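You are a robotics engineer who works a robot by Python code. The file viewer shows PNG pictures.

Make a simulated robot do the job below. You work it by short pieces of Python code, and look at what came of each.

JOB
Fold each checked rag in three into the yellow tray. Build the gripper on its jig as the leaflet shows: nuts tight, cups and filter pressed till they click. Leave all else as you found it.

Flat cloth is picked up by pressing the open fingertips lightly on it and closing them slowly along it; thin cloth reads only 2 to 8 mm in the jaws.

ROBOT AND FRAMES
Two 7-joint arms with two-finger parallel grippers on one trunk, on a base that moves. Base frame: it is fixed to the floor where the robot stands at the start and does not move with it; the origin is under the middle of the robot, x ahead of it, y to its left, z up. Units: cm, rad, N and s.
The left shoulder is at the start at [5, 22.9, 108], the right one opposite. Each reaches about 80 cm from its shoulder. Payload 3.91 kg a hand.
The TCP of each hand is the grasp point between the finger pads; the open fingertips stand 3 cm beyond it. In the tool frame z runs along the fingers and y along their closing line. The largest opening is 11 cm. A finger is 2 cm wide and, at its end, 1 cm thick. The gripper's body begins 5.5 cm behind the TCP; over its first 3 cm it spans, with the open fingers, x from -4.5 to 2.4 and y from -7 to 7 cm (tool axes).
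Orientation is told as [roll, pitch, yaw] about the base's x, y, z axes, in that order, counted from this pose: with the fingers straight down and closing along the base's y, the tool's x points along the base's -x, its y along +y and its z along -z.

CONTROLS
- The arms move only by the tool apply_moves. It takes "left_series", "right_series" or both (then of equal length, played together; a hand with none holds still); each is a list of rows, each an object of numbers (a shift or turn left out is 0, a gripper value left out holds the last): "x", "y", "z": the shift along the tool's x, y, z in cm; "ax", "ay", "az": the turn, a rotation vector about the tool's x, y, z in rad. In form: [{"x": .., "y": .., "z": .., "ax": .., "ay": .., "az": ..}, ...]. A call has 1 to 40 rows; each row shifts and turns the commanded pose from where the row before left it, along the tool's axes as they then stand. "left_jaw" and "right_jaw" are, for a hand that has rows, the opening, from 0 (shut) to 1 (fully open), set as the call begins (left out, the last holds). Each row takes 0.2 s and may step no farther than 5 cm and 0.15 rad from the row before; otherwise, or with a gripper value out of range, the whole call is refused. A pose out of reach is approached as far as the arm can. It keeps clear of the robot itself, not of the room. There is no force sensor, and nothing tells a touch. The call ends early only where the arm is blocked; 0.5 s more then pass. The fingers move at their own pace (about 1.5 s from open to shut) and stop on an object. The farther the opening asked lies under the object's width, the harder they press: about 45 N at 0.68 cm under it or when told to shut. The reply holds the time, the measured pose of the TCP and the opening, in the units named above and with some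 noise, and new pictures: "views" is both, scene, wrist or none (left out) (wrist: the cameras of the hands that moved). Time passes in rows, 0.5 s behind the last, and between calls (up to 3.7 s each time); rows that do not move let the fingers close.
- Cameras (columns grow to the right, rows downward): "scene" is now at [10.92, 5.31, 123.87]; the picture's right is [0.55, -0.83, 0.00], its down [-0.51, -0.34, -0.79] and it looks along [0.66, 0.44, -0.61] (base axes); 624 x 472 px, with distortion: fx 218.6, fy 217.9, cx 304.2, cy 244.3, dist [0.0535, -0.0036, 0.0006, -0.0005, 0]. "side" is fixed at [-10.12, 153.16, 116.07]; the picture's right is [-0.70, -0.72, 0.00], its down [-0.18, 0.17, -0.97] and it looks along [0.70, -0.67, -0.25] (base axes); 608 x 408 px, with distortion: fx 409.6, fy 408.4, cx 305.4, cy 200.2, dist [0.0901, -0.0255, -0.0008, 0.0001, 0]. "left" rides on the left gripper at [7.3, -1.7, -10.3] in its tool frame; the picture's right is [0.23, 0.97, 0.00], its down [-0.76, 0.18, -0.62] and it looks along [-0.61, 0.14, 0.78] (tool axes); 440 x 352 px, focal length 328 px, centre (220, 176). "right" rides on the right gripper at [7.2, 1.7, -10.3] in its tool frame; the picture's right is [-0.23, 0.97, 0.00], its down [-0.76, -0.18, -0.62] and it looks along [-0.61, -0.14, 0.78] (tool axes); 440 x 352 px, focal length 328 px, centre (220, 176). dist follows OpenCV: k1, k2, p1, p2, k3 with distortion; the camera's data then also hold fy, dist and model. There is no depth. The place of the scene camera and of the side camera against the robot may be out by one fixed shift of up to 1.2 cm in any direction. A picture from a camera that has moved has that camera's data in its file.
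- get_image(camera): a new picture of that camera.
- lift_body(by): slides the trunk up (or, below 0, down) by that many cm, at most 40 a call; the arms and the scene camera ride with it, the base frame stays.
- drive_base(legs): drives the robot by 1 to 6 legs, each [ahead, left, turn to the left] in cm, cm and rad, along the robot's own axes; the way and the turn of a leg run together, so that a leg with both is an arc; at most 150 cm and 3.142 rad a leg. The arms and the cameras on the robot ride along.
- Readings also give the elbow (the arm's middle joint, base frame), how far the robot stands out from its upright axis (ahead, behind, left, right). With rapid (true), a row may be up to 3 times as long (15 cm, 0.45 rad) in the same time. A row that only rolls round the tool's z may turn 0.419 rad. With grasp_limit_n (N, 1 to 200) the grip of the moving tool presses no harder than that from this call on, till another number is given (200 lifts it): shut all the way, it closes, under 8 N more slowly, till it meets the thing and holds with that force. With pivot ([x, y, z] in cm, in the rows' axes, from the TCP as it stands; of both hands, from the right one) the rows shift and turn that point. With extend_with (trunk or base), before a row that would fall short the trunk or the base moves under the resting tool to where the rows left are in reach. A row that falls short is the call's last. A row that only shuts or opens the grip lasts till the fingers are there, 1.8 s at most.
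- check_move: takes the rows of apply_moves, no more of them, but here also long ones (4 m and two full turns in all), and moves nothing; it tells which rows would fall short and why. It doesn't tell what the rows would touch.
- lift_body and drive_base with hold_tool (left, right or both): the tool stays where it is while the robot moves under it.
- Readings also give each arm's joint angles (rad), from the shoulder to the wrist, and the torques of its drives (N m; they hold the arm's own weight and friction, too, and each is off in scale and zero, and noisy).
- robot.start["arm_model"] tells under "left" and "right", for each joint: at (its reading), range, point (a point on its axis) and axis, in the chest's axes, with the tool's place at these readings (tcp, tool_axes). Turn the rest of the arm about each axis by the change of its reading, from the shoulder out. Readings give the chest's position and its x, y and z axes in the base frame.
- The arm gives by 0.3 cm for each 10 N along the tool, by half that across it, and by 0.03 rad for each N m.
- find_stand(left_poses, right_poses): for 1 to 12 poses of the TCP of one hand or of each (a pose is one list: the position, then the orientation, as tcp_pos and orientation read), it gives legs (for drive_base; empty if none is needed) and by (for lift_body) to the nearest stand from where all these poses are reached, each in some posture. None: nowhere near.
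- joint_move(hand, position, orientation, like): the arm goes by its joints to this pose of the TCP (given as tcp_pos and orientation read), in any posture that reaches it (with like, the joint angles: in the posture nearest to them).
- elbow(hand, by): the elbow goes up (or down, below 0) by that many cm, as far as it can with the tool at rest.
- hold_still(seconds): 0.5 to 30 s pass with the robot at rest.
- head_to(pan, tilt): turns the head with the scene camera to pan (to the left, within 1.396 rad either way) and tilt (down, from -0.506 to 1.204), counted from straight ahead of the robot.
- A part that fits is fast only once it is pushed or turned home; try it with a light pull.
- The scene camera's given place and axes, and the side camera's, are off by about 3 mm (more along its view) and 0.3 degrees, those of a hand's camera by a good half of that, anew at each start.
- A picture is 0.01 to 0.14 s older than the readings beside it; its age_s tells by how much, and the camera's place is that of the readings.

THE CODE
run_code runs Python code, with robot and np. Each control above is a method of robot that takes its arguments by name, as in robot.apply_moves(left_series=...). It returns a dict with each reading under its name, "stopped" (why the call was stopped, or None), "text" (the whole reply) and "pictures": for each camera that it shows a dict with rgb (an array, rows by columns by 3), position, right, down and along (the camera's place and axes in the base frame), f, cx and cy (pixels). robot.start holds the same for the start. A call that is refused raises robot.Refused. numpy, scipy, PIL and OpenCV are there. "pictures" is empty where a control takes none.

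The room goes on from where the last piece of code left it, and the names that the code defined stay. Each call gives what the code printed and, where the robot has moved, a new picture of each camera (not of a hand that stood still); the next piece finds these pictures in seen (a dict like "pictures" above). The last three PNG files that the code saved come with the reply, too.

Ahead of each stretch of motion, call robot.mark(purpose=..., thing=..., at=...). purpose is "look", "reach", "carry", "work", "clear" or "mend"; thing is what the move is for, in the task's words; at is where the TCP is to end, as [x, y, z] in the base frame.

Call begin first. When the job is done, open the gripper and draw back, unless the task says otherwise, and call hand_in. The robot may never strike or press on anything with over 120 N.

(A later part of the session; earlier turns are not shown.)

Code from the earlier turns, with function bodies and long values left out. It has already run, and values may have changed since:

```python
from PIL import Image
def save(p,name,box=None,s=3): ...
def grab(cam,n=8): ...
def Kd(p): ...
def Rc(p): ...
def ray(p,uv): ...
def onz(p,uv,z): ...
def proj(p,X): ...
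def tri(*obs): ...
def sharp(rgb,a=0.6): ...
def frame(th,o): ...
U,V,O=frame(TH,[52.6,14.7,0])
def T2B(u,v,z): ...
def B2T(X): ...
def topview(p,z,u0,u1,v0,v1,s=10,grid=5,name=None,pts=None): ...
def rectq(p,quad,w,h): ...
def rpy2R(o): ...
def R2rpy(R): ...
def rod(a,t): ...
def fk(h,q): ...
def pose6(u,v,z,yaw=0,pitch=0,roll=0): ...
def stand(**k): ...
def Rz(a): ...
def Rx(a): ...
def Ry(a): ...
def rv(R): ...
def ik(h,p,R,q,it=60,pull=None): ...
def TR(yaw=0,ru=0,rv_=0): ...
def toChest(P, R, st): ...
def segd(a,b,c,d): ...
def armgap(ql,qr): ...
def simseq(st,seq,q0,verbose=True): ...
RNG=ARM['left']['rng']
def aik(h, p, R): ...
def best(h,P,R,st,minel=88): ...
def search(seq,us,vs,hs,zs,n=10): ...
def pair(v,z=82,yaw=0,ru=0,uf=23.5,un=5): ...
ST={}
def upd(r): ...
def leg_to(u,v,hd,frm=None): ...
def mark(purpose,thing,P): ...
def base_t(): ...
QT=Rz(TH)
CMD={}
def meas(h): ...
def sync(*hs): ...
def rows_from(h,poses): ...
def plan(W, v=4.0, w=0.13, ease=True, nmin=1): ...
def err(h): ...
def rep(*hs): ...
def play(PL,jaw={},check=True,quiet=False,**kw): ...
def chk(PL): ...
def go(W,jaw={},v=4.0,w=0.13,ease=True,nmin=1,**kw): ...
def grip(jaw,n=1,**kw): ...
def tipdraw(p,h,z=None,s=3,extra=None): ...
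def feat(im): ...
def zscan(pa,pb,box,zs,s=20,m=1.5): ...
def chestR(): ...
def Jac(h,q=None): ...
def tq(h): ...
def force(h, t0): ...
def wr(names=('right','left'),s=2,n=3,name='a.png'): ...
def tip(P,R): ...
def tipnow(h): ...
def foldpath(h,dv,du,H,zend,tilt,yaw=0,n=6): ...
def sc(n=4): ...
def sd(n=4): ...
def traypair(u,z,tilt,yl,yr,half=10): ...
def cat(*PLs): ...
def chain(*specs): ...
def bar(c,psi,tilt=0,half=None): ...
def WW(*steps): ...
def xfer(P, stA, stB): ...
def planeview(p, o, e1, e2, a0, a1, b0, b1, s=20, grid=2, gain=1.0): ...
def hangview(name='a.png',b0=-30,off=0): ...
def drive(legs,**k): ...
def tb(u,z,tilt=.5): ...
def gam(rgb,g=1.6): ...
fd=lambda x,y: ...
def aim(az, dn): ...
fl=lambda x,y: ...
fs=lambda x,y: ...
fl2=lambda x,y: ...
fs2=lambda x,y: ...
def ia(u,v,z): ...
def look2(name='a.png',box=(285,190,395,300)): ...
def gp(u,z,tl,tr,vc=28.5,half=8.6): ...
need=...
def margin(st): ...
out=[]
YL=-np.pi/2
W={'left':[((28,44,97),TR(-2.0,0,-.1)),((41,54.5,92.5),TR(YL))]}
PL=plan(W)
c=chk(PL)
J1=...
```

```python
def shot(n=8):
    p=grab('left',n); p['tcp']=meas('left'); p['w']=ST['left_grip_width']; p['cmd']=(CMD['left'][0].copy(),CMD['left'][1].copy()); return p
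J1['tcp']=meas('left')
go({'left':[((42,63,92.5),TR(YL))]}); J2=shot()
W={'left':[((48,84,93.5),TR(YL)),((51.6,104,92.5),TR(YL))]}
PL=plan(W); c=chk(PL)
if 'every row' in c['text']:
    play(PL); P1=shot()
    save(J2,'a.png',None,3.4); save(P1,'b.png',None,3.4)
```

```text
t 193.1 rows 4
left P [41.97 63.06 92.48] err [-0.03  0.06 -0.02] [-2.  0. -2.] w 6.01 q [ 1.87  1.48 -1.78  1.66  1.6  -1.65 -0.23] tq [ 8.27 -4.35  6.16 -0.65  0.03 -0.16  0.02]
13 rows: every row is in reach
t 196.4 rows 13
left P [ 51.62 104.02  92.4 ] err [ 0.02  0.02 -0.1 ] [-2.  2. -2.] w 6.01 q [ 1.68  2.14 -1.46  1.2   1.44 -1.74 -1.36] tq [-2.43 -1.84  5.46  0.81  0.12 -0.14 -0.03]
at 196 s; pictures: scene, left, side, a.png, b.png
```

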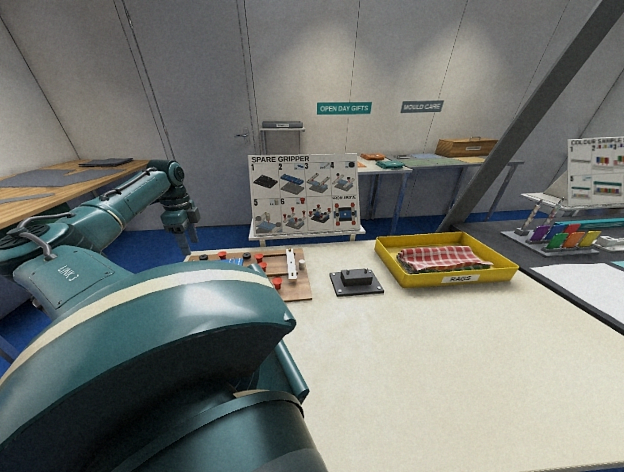

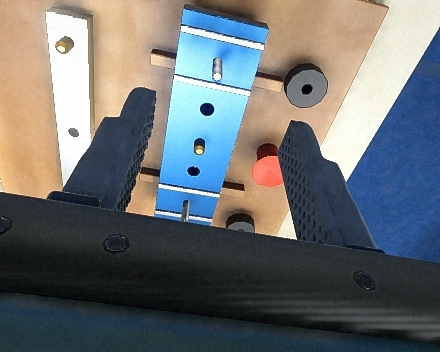

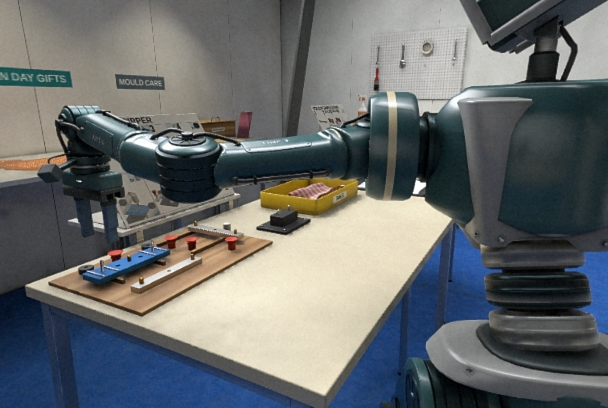

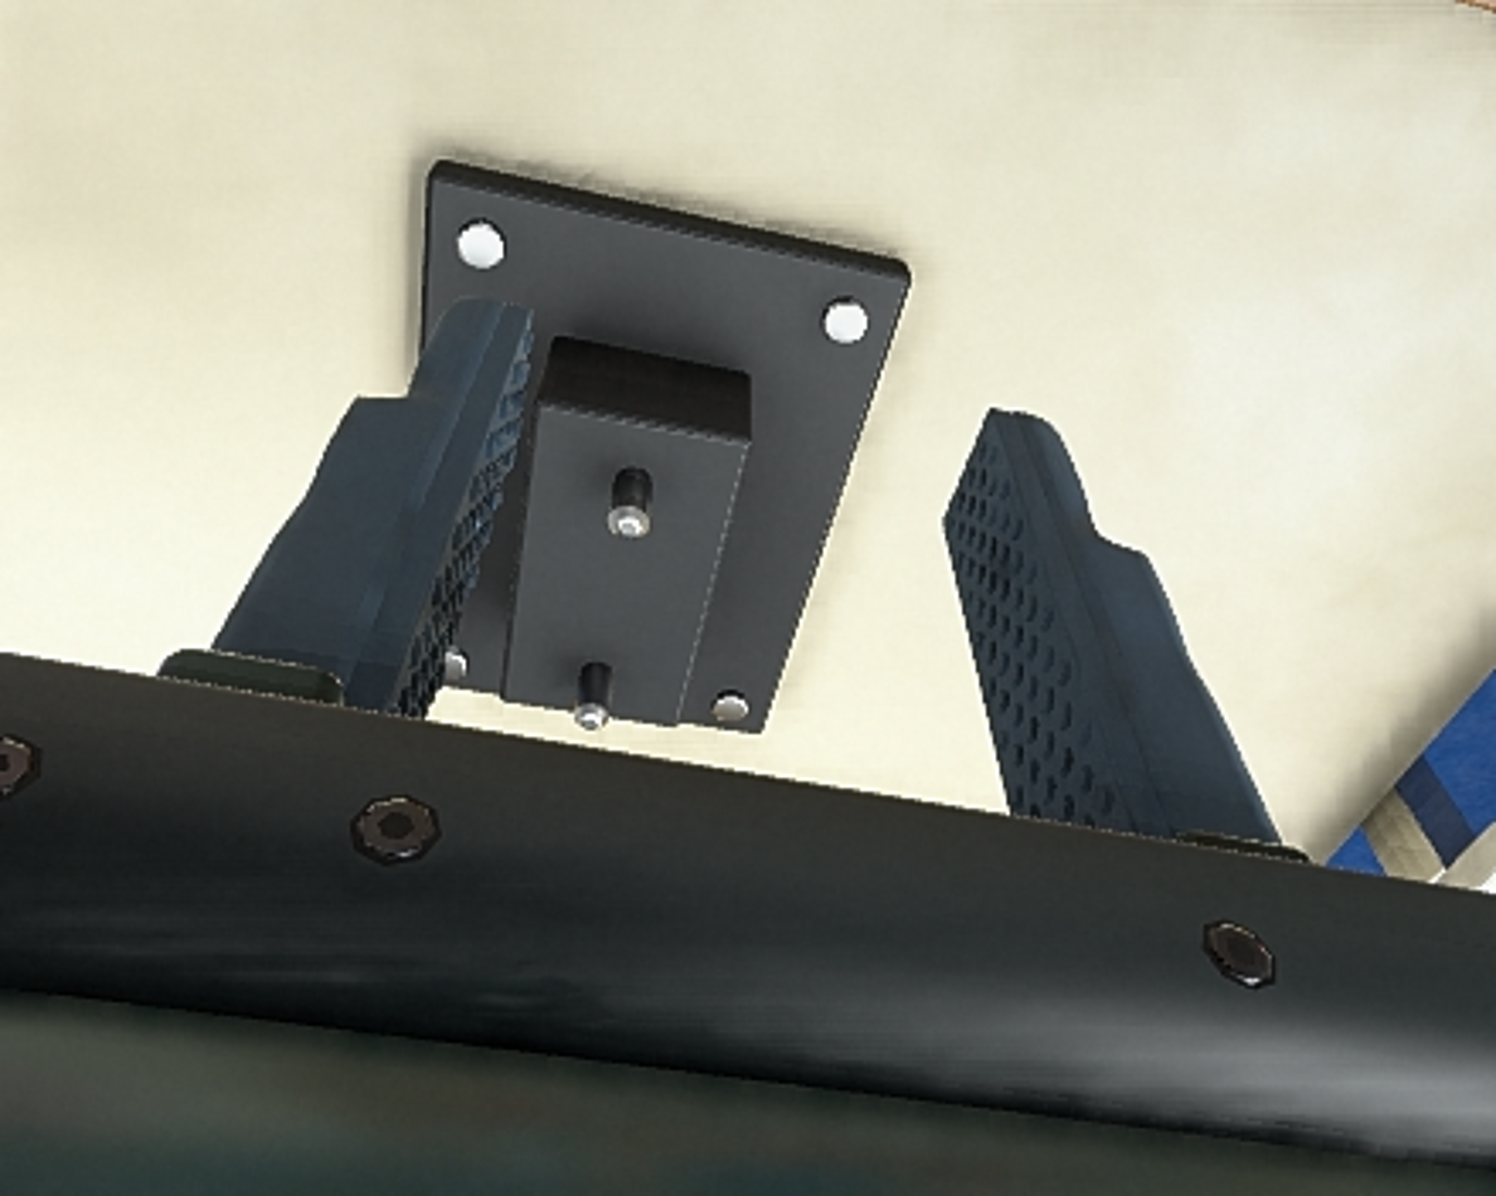

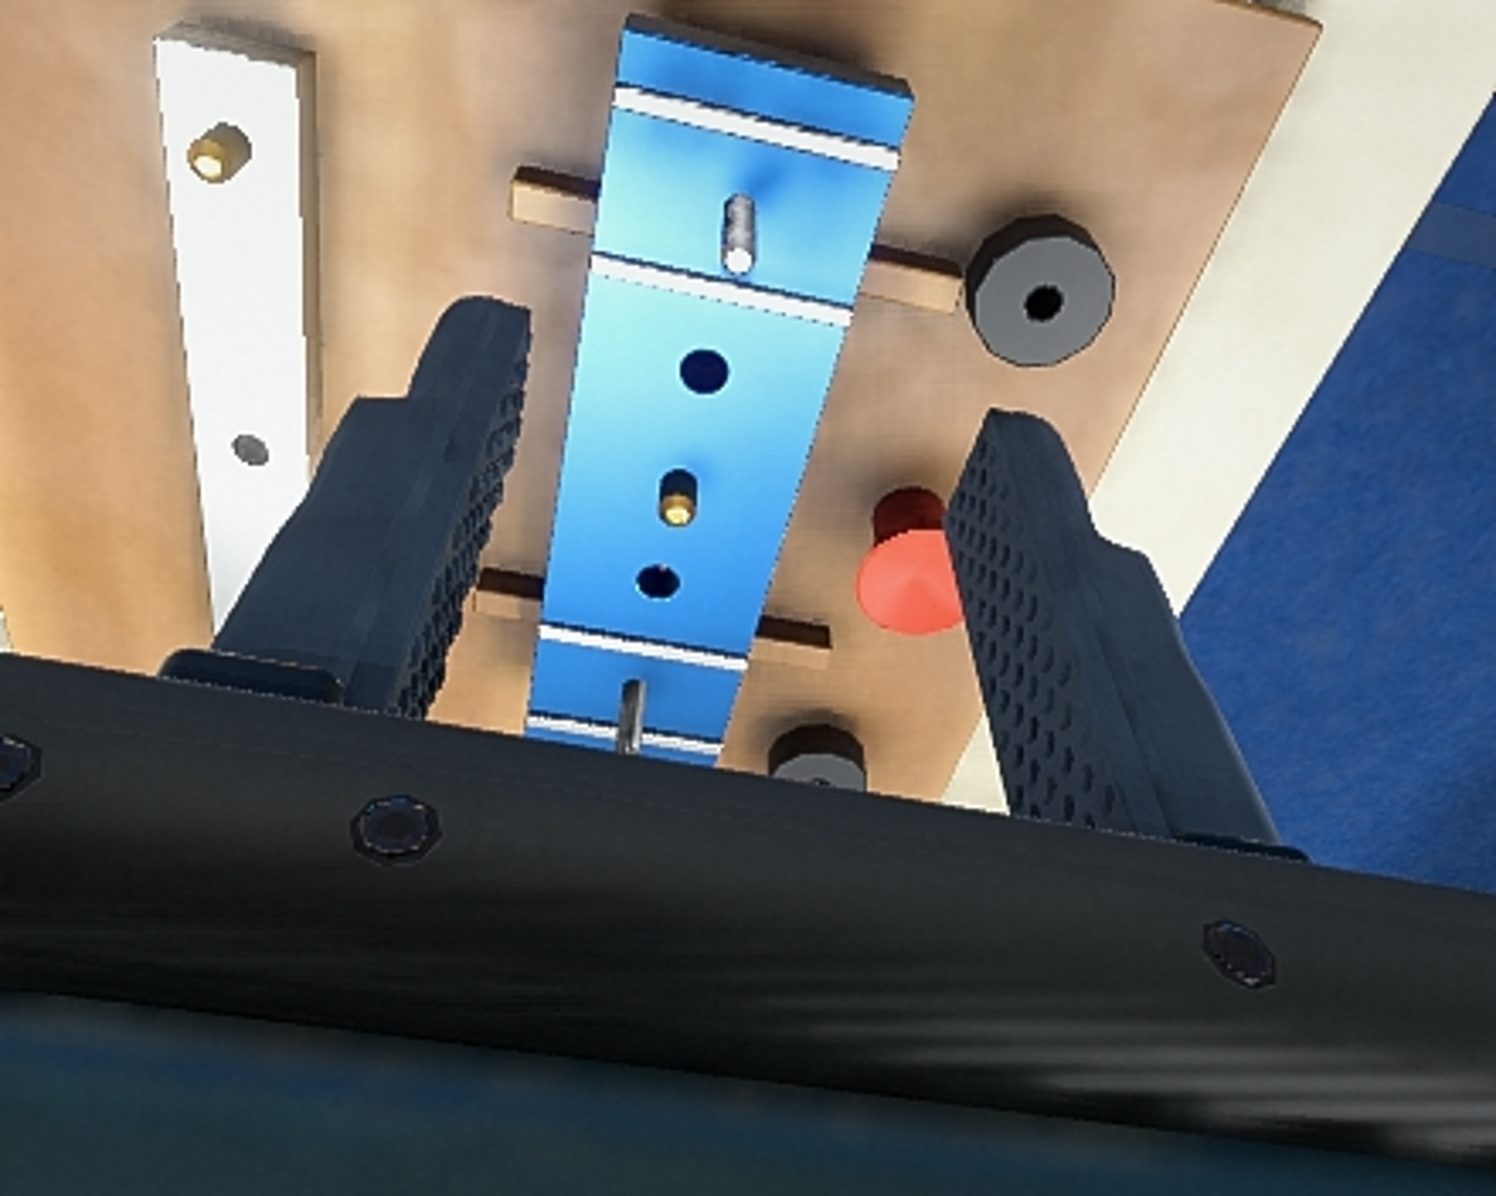

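```python
save(P1,'p1.png',s=3)
save(J1,'j1.png',s=3)
save(J2,'j2.png',s=3)
print(P1.keys(), P1['tcp'])
```

```text
dict_keys(['position', 'right', 'down', 'along', 'f', 'cx', 'cy', 'age_s', 'rgb', 'tcp', 'w', 'cmd']) (array([ 51.62, 104.02,  92.4 ]), array([[ 0.,  1., -0.],
       [ 1., -0., -0.],
       [-0., -0., -1.]]))
at 196 s; pictures: p1.png, j1.png, j2.png
```

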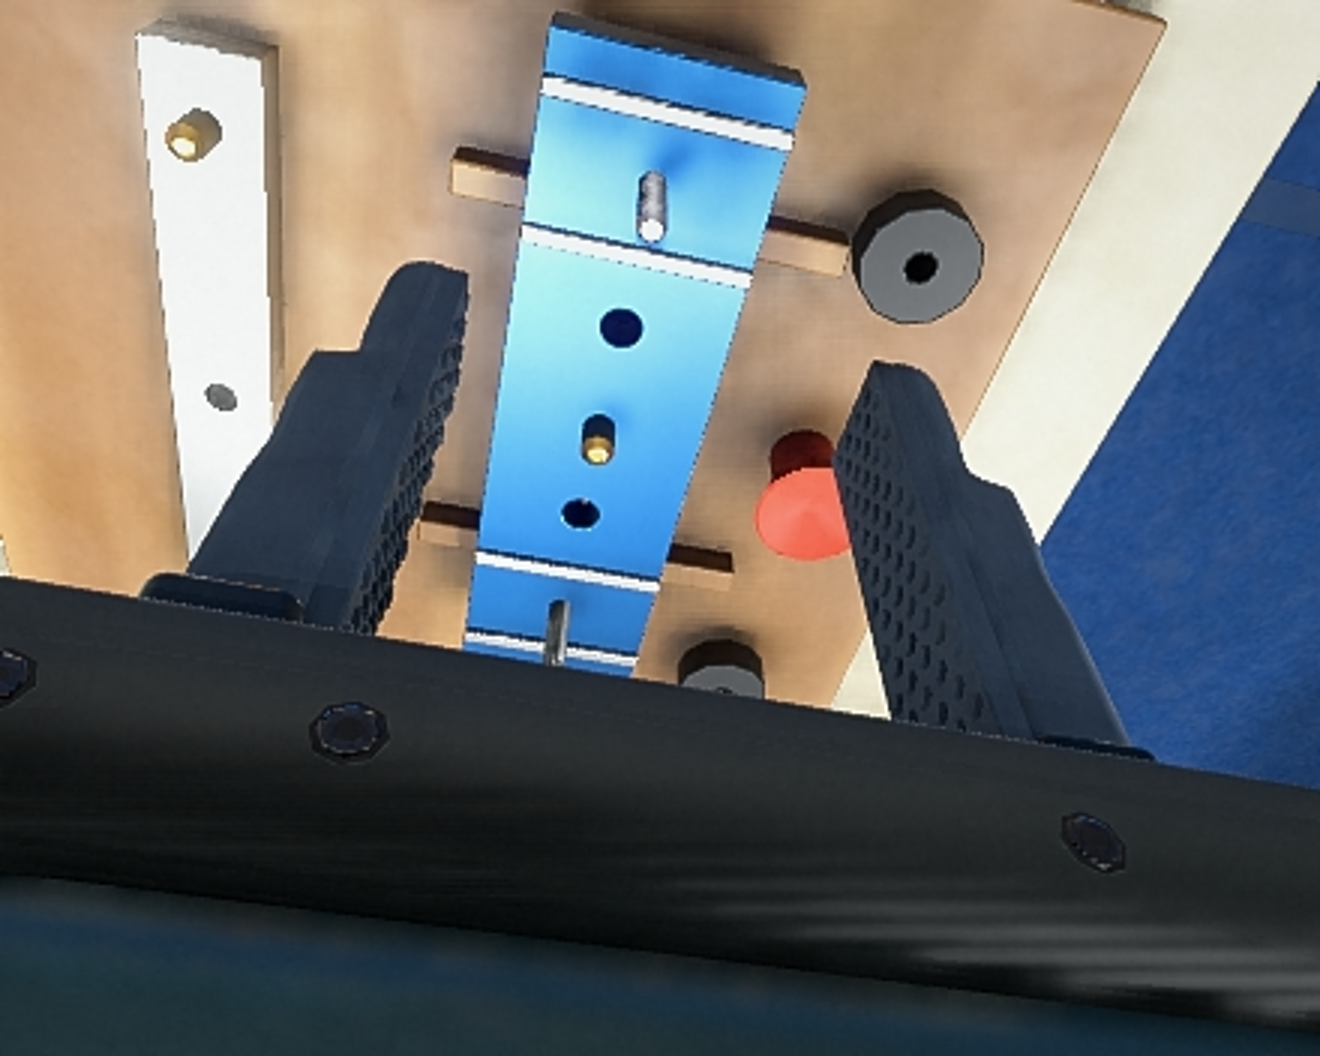

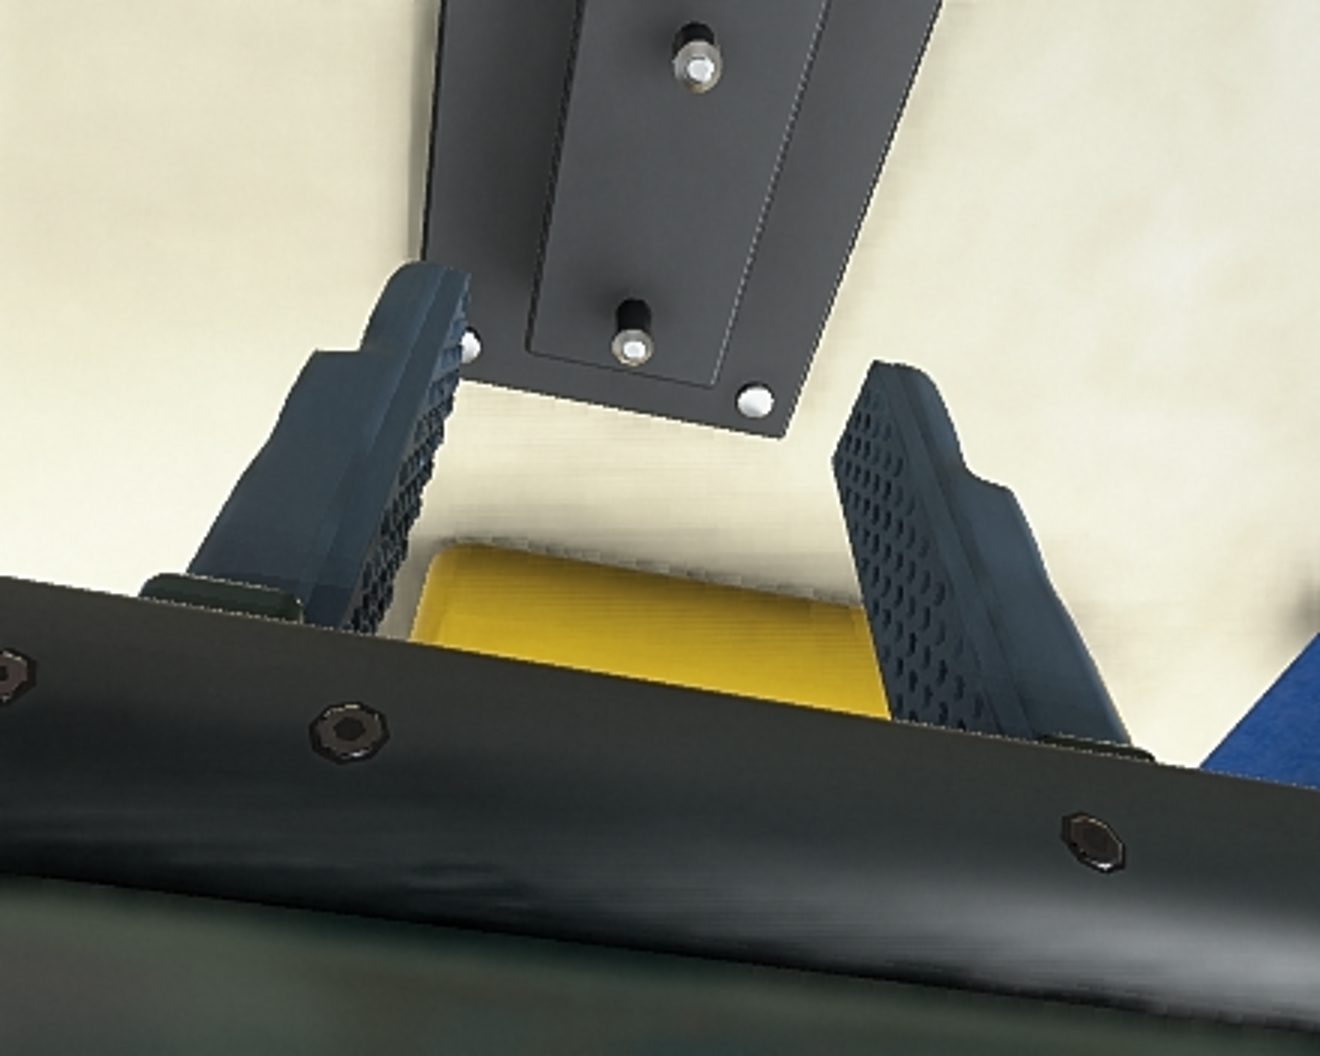

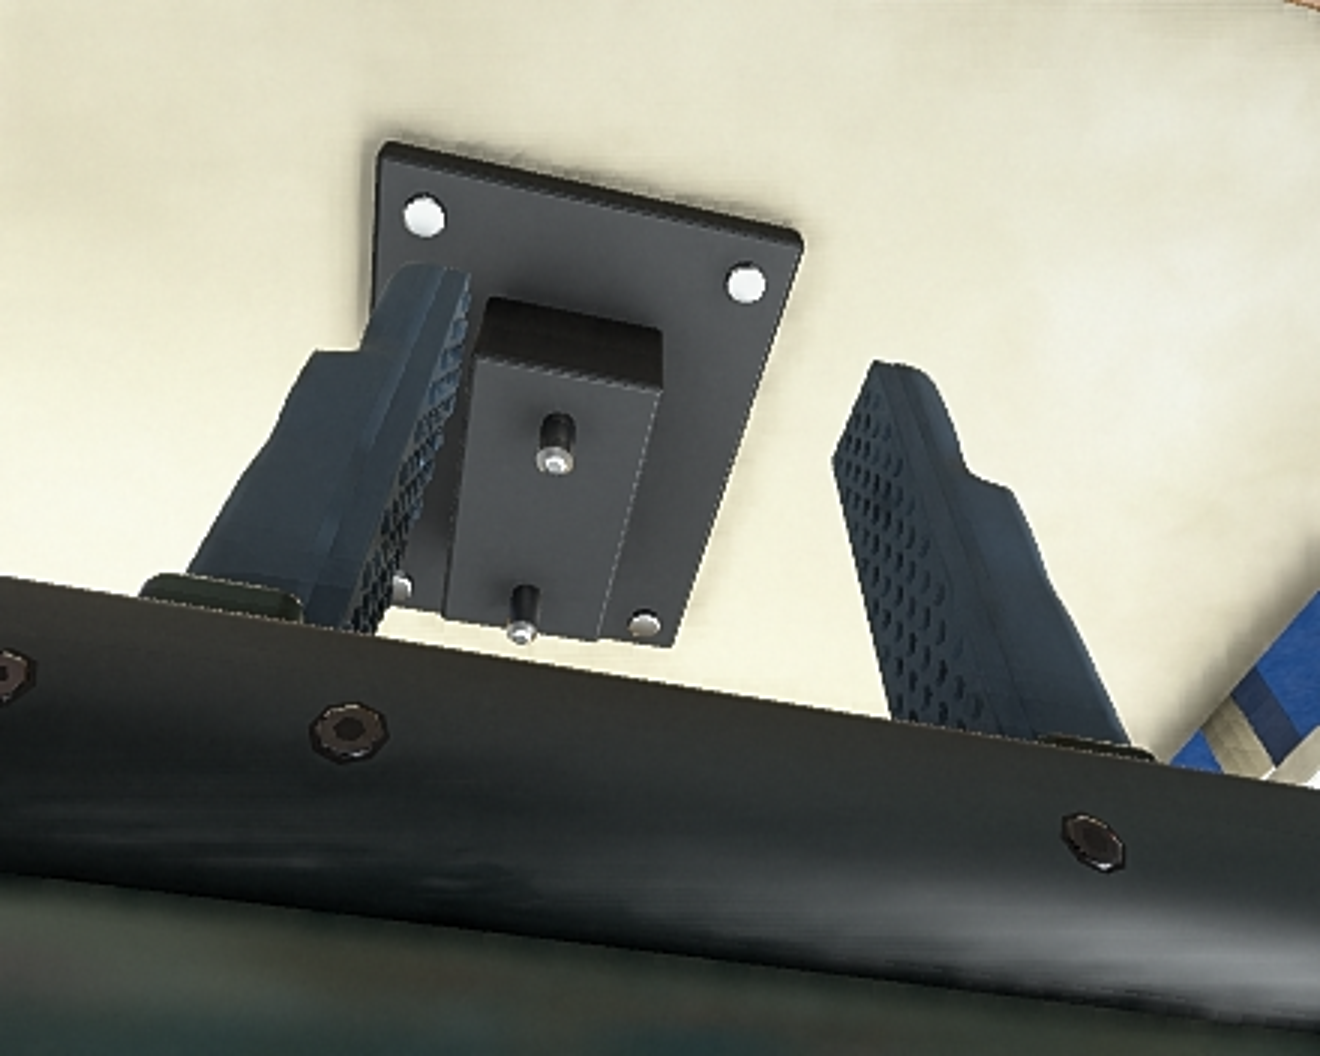

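```python
def T3(*obs):
    X,e=tri(*[(p,np.array(uv,float)) for p,uv in obs]); return B2T(X),e
def OZ(p,uv,z): return B2T(onz(p,np.array(uv,float),z))
def PJ(p,X):
    X=np.array(X,float)
    return proj(p,O+X[...,:1]*U+X[...,1:2]*V+X[...,2:]*np.array([0,0,1.]))
s=3.
for nm,a,b in [('pinA tip',(699,68),(554,463)),('pinB tip',(633,349),(521,633)),('bolt',(755,401),(644,623)),('blockcorner R',(714,386),(598,641)),('blockcorner L',(528,349),(442,616)),('base corner',(783,437),(671,646))]:
    print(nm,T3((J1,np.array(a)/s),(J2,np.array(b)/s)))
for z in (82.3,82.5,82.7):
    print(z)
    for nm,a in [('h1',(622,328)),('h2',(581,513)),('cornerL',(551,27)),('cornerR',(806,86)),('studbase',(653,183)),('nipbase',(599,428)),('edgeL',(468,622)),('edgeR',(640,650))]:
        print('  ',nm,OZ(P1,np.array(a)/s,z))
Image.fromarray(topview(P1,82.5,38,62,86,110,s=40,grid=2)).save('a.png')
```

```text
pinA tip (array([40.79, 57.75, 85.14]), [array([-0.8, -0.3]), array([0.6, 0.2])])
pinB tip (array([40.82, 52.32, 85.04]), [array([-0.8, -0.3]), array([0.6, 0.2])])
bolt (array([44.61, 49.33, 80.82]), [array([-0.6, -0.3]), array([0.5, 0.2])])
blockcorner R (array([42.94, 51.08, 83.65]), [array([-0.3, -0.1]), array([0.2, 0.1])])
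blockcorner L (array([38.72, 51.04, 83.62]), [array([-0.9, -0.3]), array([0.7, 0.2])])
base corner (array([45.73, 48.28, 80.57]), [array([-0.6, -0.3]), array([0.5, 0.3])])
82.3
   h1 [ 51.34 100.8   82.3 ]
   h2 [51.37 95.31 82.3 ]
   cornerL [ 48.77 106.63  82.3 ]
   cornerR [ 53.79 106.72  82.3 ]
   studbase [ 51.29 104.19  82.3 ]
   nipbase [51.33 98.02 82.3 ]
   edgeL [48.9  90.66 82.3 ]
   edgeR [53.97 90.66 82.3 ]
82.5
   h1 [ 51.32 100.9   82.5 ]
   h2 [51.36 95.47 82.5 ]
   cornerL [ 48.78 106.67  82.5 ]
   cornerR [ 53.75 106.76  82.5 ]
   studbase [ 51.28 104.26  82.5 ]
   nipbase [51.32 98.15 82.5 ]
   edgeL [48.91 90.86 82.5 ]
   edgeR [53.93 90.87 82.5 ]
82.7
   h1 [ 51.31 101.    82.7 ]
   h2 [51.34 95.62 82.7 ]
   cornerL [ 48.79 106.72  82.7 ]
   cornerR [ 53.71 106.8   82.7 ]
   studbase [ 51.27 104.33  82.7 ]
   nipbase [51.3  98.28 82.7 ]
   edgeL [48.92 91.06 82.7 ]
   edgeR [53.89 91.07 82.7 ]
at 196 s; pictures: a.png
```

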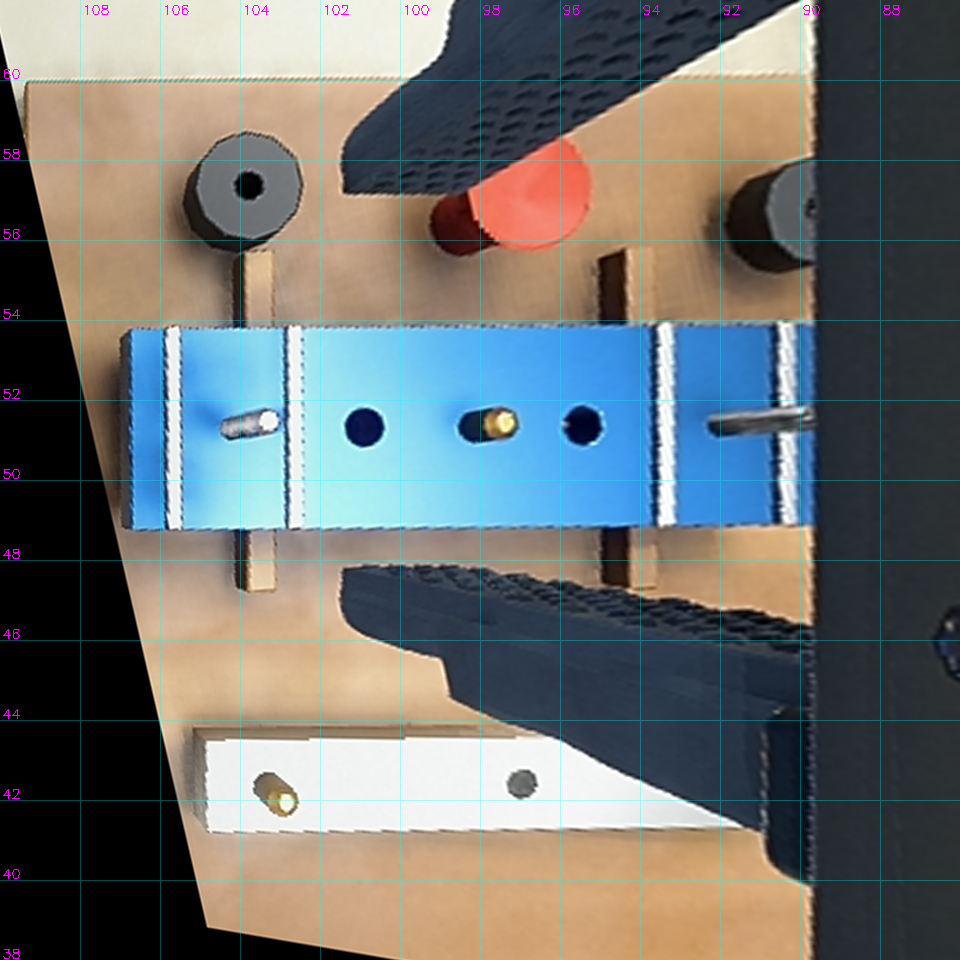

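```python
mark('reach','blue plate',(51.32,99.9,84.2))
Rp=TR(YL+0.008)
PL=chain(({'left':[((51.35,100.6,89.5),Rp),((51.32,99.9,87.0),Rp),((51.32,99.9,84.2),Rp)]},dict(v=2.0)))
chk(PL)
play(PL)
P2=shot()
save(P2,'p2.png',s=3)
```

```text
7 rows: every row is in reach
t 198.1 rows 7
left P [51.27 99.88 84.11] err [-0.05 -0.02 -0.09] [ 0. -4.  1.] w 6.01 q [ 1.79  2.14 -1.76  1.31  1.46 -1.53 -1.22] tq [-1.   -3.2   5.49  0.2   0.    0.01 -0.01]
at 198 s; pictures: scene, left, side, p2.png
```

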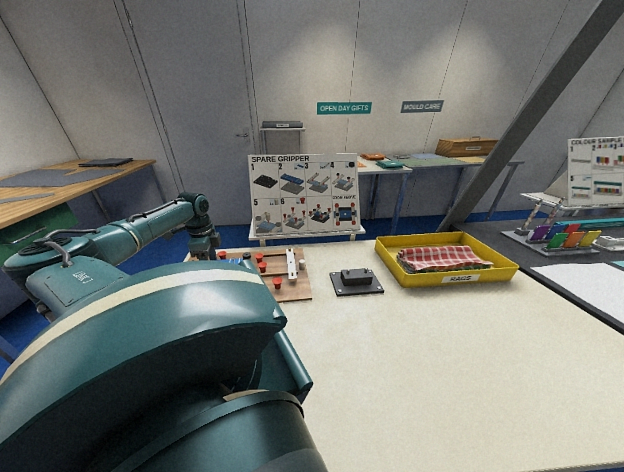

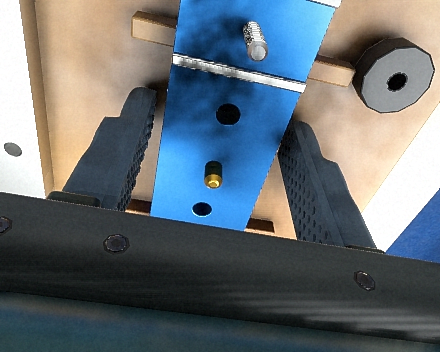

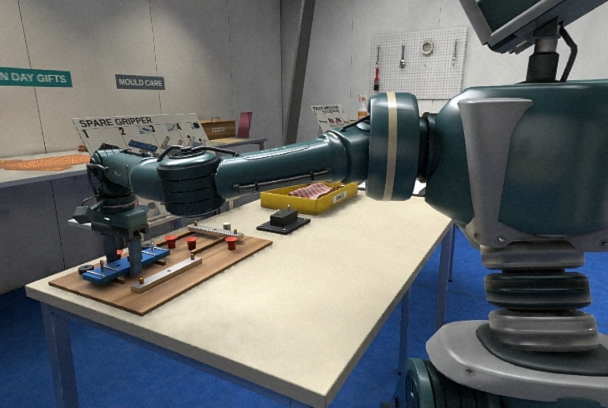

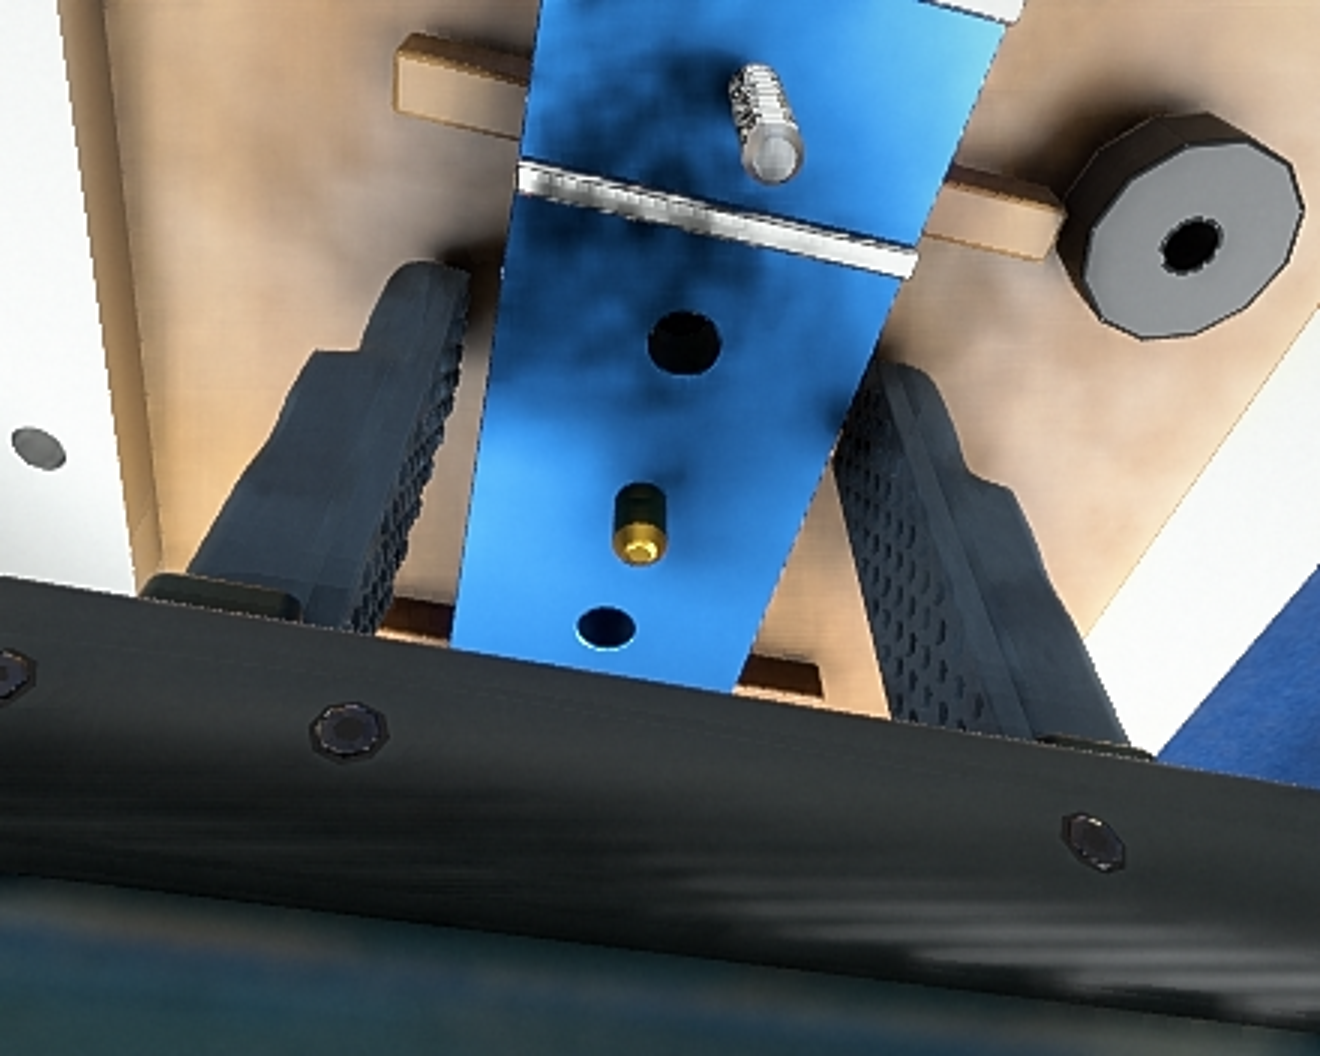

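```python
s=3.
for nm,a,b in [('h1',(622,328),(685,343)),('h2',(581,513),(606,628)),('niptip',(598,451),(640,549)),('studtip',(651,229),(774,159)),('nuthole',(920,267),(1191,246)),('barhole',(221,397),(39,449)),('railL',(451,192),(393,112)),('railR',(843,275),(1041,260)),('ribR',(750,288),(910,279)),('ribL',(521,241),(517,192))]:
    print(nm,T3((P1,np.array(a)/s),(P2,np.array(b)/s)))
print(P2['tcp'])
```

```text
h1 (array([ 51.37, 100.57,  81.77]), [array([ 0.1, -0.5]), array([-0.2,  0.9])])
h2 (array([51.35, 95.3 , 82.3 ]), [array([-0.3,  0.1]), array([ 0.4, -0.1])])
niptip (array([51.33, 98.09, 83.43]), [array([-0.3,  0.2]), array([ 0.5, -0.3])])
studtip (array([ 51.24, 104.27,  84.91]), [array([-0.3, -0.6]), array([0.5, 1.1])])
nuthole (array([ 57.52, 103.62,  81.94]), [array([-0. , -0.5]), array([-0. ,  0.8])])
barhole (array([42.08, 96.41, 81.68]), [array([-0.1, -0.3]), array([0.2, 0.5])])
railL (array([ 47.21, 103.03,  82.3 ]), [array([-0.4,  0.2]), array([ 0.7, -0.4])])
railR (array([ 56.24, 102.61,  80.81]), [array([-0. , -0.4]), array([-0. ,  0.7])])
ribR (array([ 53.85, 102.54,  82.53]), [array([-0. , -0.5]), array([-0. ,  0.8])])
ribL (array([ 48.86, 103.06,  83.99]), [array([-0.4, -0.1]), array([0.8, 0.1])])
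(array([51.27, 99.88, 84.11]), array([[-0.01,  1.  ,  0.  ],
       [ 1.  ,  0.01,  0.  ],
       [ 0.  ,  0.  , -1.  ]]))
at 198 s; pictures: none, as the robot has not moved
```

```python
grip({'left':4.0},grasp_limit_n=45)
P3=shot(4)
mark('carry','blue plate',(40.8,56.8,89.6))
T0=tq('left')
go({'left':[((51.32,99.9,89.5),None)]},v=2.0)
P4=shot()
save(P4,'p4.png',s=3)
```

```text
t 198.6 rows 1
left P [51.26 99.88 84.11] err [-0.06 -0.02 -0.09] [ 0. -4.  1.] w 4.98 q [ 1.79  2.14 -1.76  1.31  1.46 -1.53 -1.22] tq [-1.53 -3.15  5.76  0.89  0.    0.06  0.01]
t 199.9 rows 5
left P [51.36 99.87 89.43] err [ 0.04 -0.03 -0.07] [ 0. -4. -1.] w 4.98 q [ 1.72  2.13 -1.58  1.32  1.46 -1.66 -1.22] tq [-1.75 -3.02  6.52  0.34  0.06 -0.08 -0.02]
at 200 s; pictures: scene, left, side, p4.png
```

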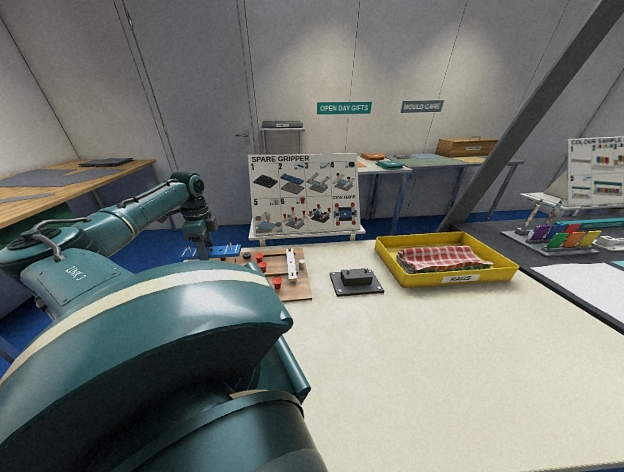

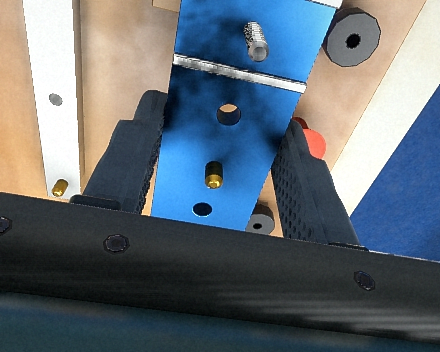

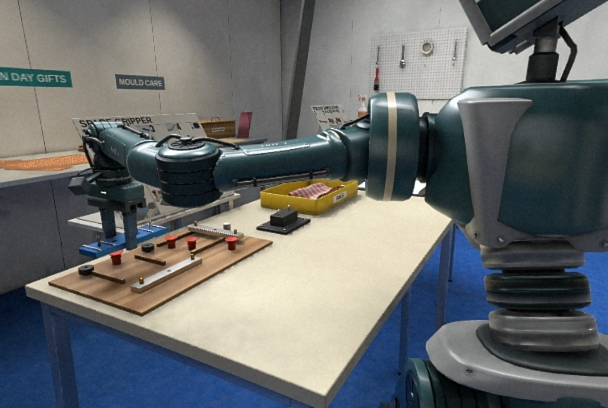

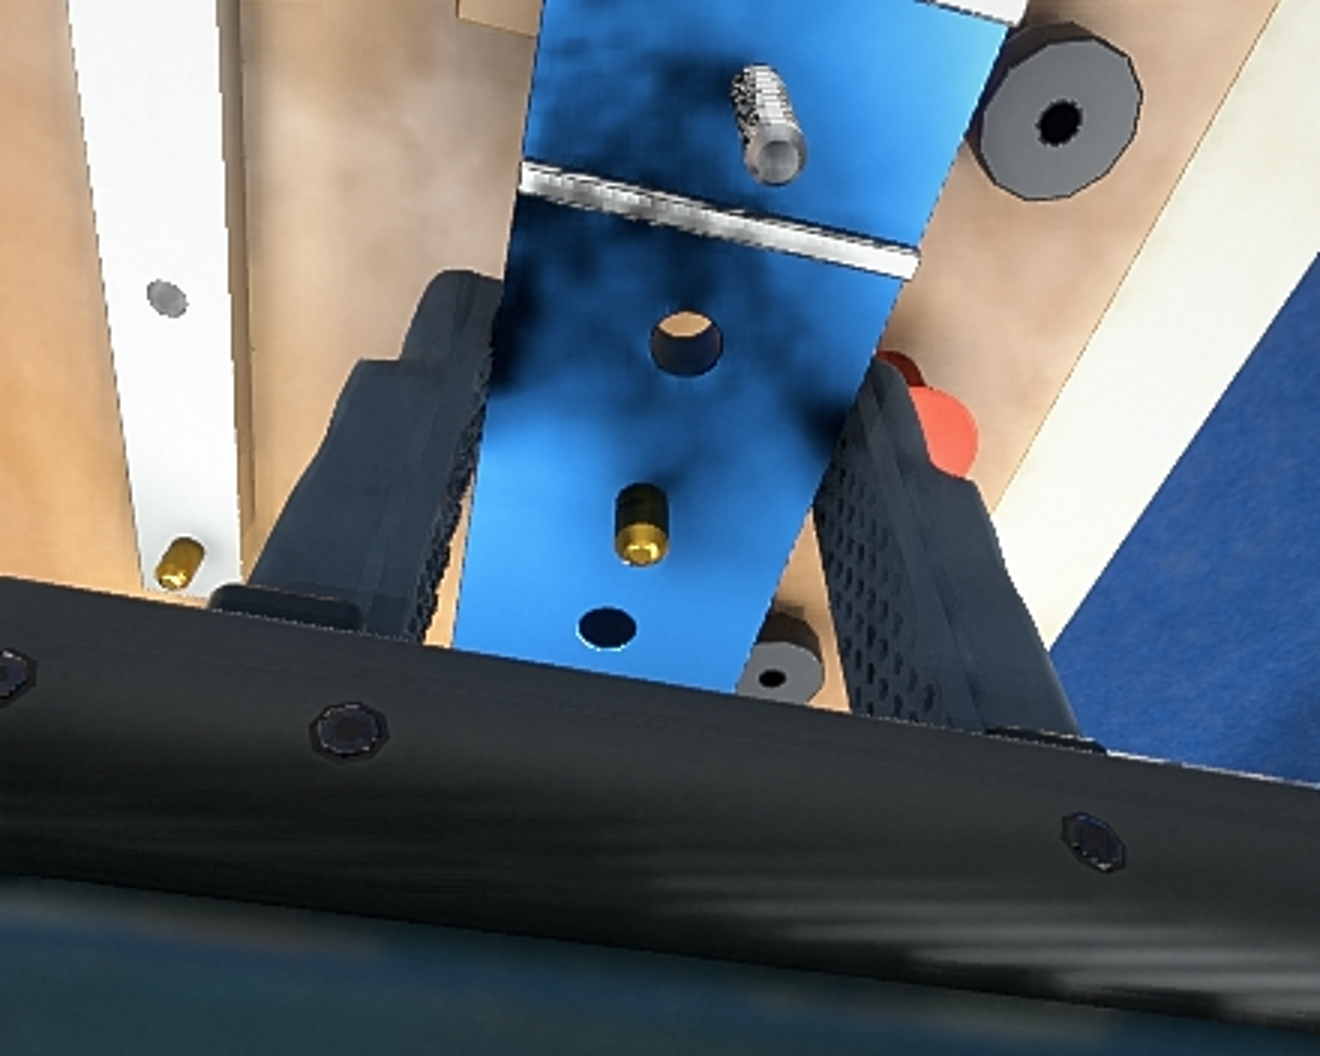

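```python
def intool(p,uv,d):
    # point of the picture on the plane z_tool=d, in tool axes
    P,R=p['tcp']; o=R.T@(B2T(p['position'])-P); v=R.T@(QT.T@ray(p,np.array(uv,float)))
    return o+v*(d-o[2])/v[2]
for p in (P1,P2,P4,J1,J2):
    P,R=p['tcp']; print(np.round(R.T@(B2T(p['position'])-P),3), np.round(R.T@QT.T@Rc(p),4).T.ravel().tolist())
s=3.
for d in (1.5,1.7,1.9):
    pts={nm:intool(P4,np.array(a)/s,d) for nm,a in [('h1',(686.5,343.5)),('h2',(607.5,628)),('eL1',(543,10)),('eR1',(995,56)),('eL2',(455,630)),('eR2',(743,675))]}
    print(d,{k:np.round(v[:2],2).tolist() for k,v in pts.items()})
for nm,a in [('A',(699,68)),('B',(633,349))]: print(nm,OZ(J1,np.array(a)/s,85.1))
for nm,a in [('A',(554,463)),('B',(521,633))]: print(nm,OZ(J2,np.array(a)/s,85.1))
print(J1['tcp'],J2['tcp'],J1['cmd'],J2['cmd'])
```

```text
[  7.17  -1.79 -10.31] [0.2277, 0.9737, -0.0001, -0.761, 0.1779, -0.6239, -0.6074, 0.1422, 0.7815]
[  7.2   -1.76 -10.32] [0.2264, 0.974, 0.0012, -0.7608, 0.1776, -0.6242, -0.6082, 0.1404, 0.7813]
[  7.17  -1.77 -10.32] [0.2275, 0.9738, 0.0009, -0.7613, 0.1784, -0.6234, -0.6072, 0.1411, 0.7819]
[  7.17  -1.76 -10.32] [0.2273, 0.9738, -0.0002, -0.7615, 0.1776, -0.6234, -0.607, 0.1418, 0.7819]
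[  7.18  -1.79 -10.32] [0.228, 0.9737, -0.0015, -0.7615, 0.1774, -0.6234, -0.6067, 0.1433, 0.7819]
1.5 {'h1': [1.15, -0.01], 'h2': [-4.29, -0.01], 'eL1': [4.69, -2.5], 'eR1': [5.38, 2.46], 'eL2': [-4.92, -2.49], 'eR2': [-4.87, 2.52]}
1.7 {'h1': [1.05, 0.02], 'h2': [-4.48, 0.02], 'eL1': [4.65, -2.51], 'eR1': [5.35, 2.53], 'eL2': [-5.12, -2.5], 'eR2': [-5.07, 2.59]}
1.9 {'h1': [0.95, 0.05], 'h2': [-4.67, 0.05], 'eL1': [4.61, -2.53], 'eR1': [5.32, 2.6], 'eL2': [-5.32, -2.51], 'eR2': [-5.27, 2.66]}
A [40.84 57.73 85.1 ]
B [40.87 52.34 85.1 ]
A [40.75 57.73 85.1 ]
B [40.77 52.39 85.1 ]
Traceback (most recent call last):
  File "code76", line 14, in <module>
    print(J1['tcp'],J2['tcp'],J1['cmd'],J2['cmd'])
                              ~~^^^^^^^
KeyError: 'cmd'
at 200 s; pictures: none, as the robot has not moved
```

```python
Rj=TR(YL+0.0055)
mark('carry','blue plate',(40.85,56.57,86.5))
PL=chain(({'left':[((49.5,92,90.6),Rj),((42.0,62,90.6),Rj),((40.85,56.57,88.9),Rj)]},dict(v=4.0)))
chk(PL); play(PL)
J3=shot()
save(J3,'j3.png',s=3)
```

```text
14 rows: every row is in reach
t 203.2 rows 14
left P [40.8  56.53 88.83] err [-0.05 -0.04 -0.07] [-2.  2.  4.] w 4.98 q [ 1.71  1.29 -1.75  1.54  1.61 -1.52 -0.15] tq [11.32 -1.34  7.15 -0.15  0.04  0.05 -0.01]
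at 203 s; pictures: scene, left, side, j3.png
```

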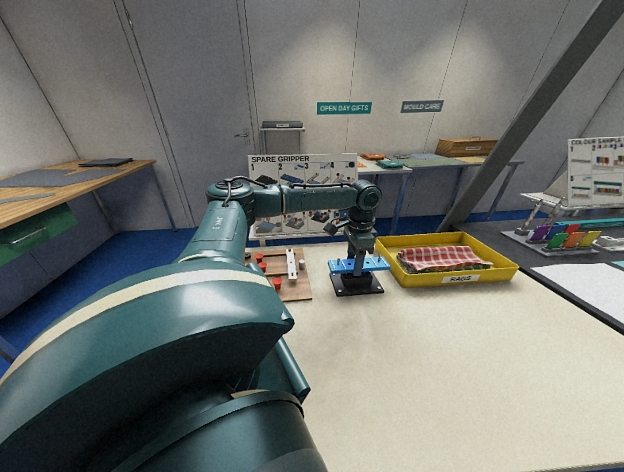

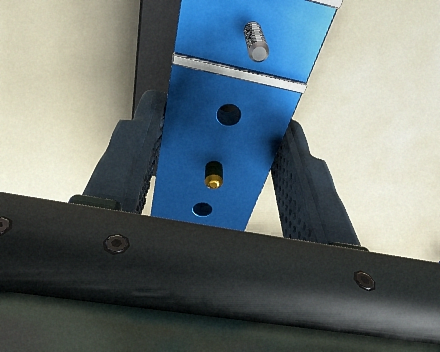

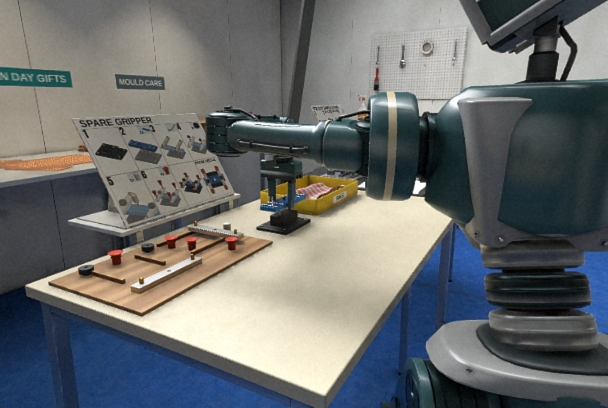

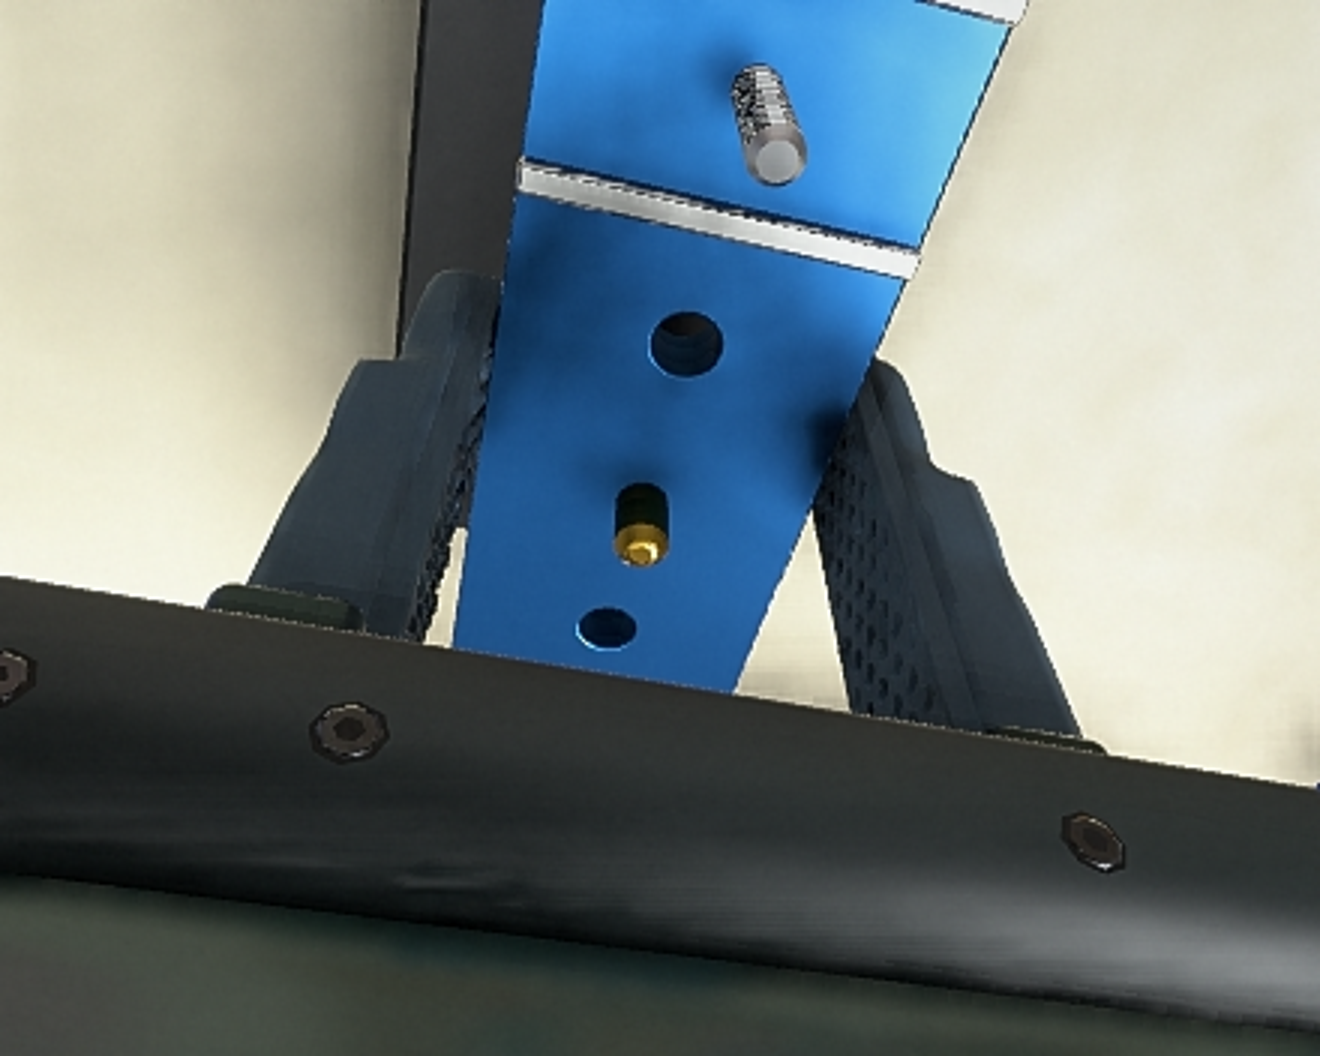

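```python
s=3.
for p,pts in ((J3,[(420,10),(397,340),(458,527)]),(J1,[(440,10),(421,255),(465,379)]),(J2,[(377,170),(371,300),(410,607)])):
    print([np.round(OZ(p,np.array(a)/s,80.55),2).tolist() for a in pts])
T0=tq('left')
go({'left':[((40.87,56.59,87.45),Rj)]},v=0.7)
print('F',force('left',T0))
J4=shot(); save(J4,'j4.png',s=3)
```

```text
[[35.83, 59.24, 80.55], [35.92, 52.84, 80.55], [37.73, 48.11, 80.55]]
[[35.83, 56.57, 80.55], [35.88, 51.21, 80.55], [37.25, 48.09, 80.55]]
[[35.74, 61.52, 80.55], [35.76, 58.29, 80.55], [37.41, 48.14, 80.55]]
t 204.4 rows 4
left P [40.87 56.56 87.35] err [-0.   -0.03 -0.1 ] [-2.  2.  4.] w 4.98 q [ 1.68  1.29 -1.76  1.54  1.6  -1.49 -0.15] tq [11.63 -1.38  6.9  -0.31  0.06  0.1   0.03]
F [-0.21  0.16 -0.05]
at 204 s; pictures: scene, left, side, j4.png
```

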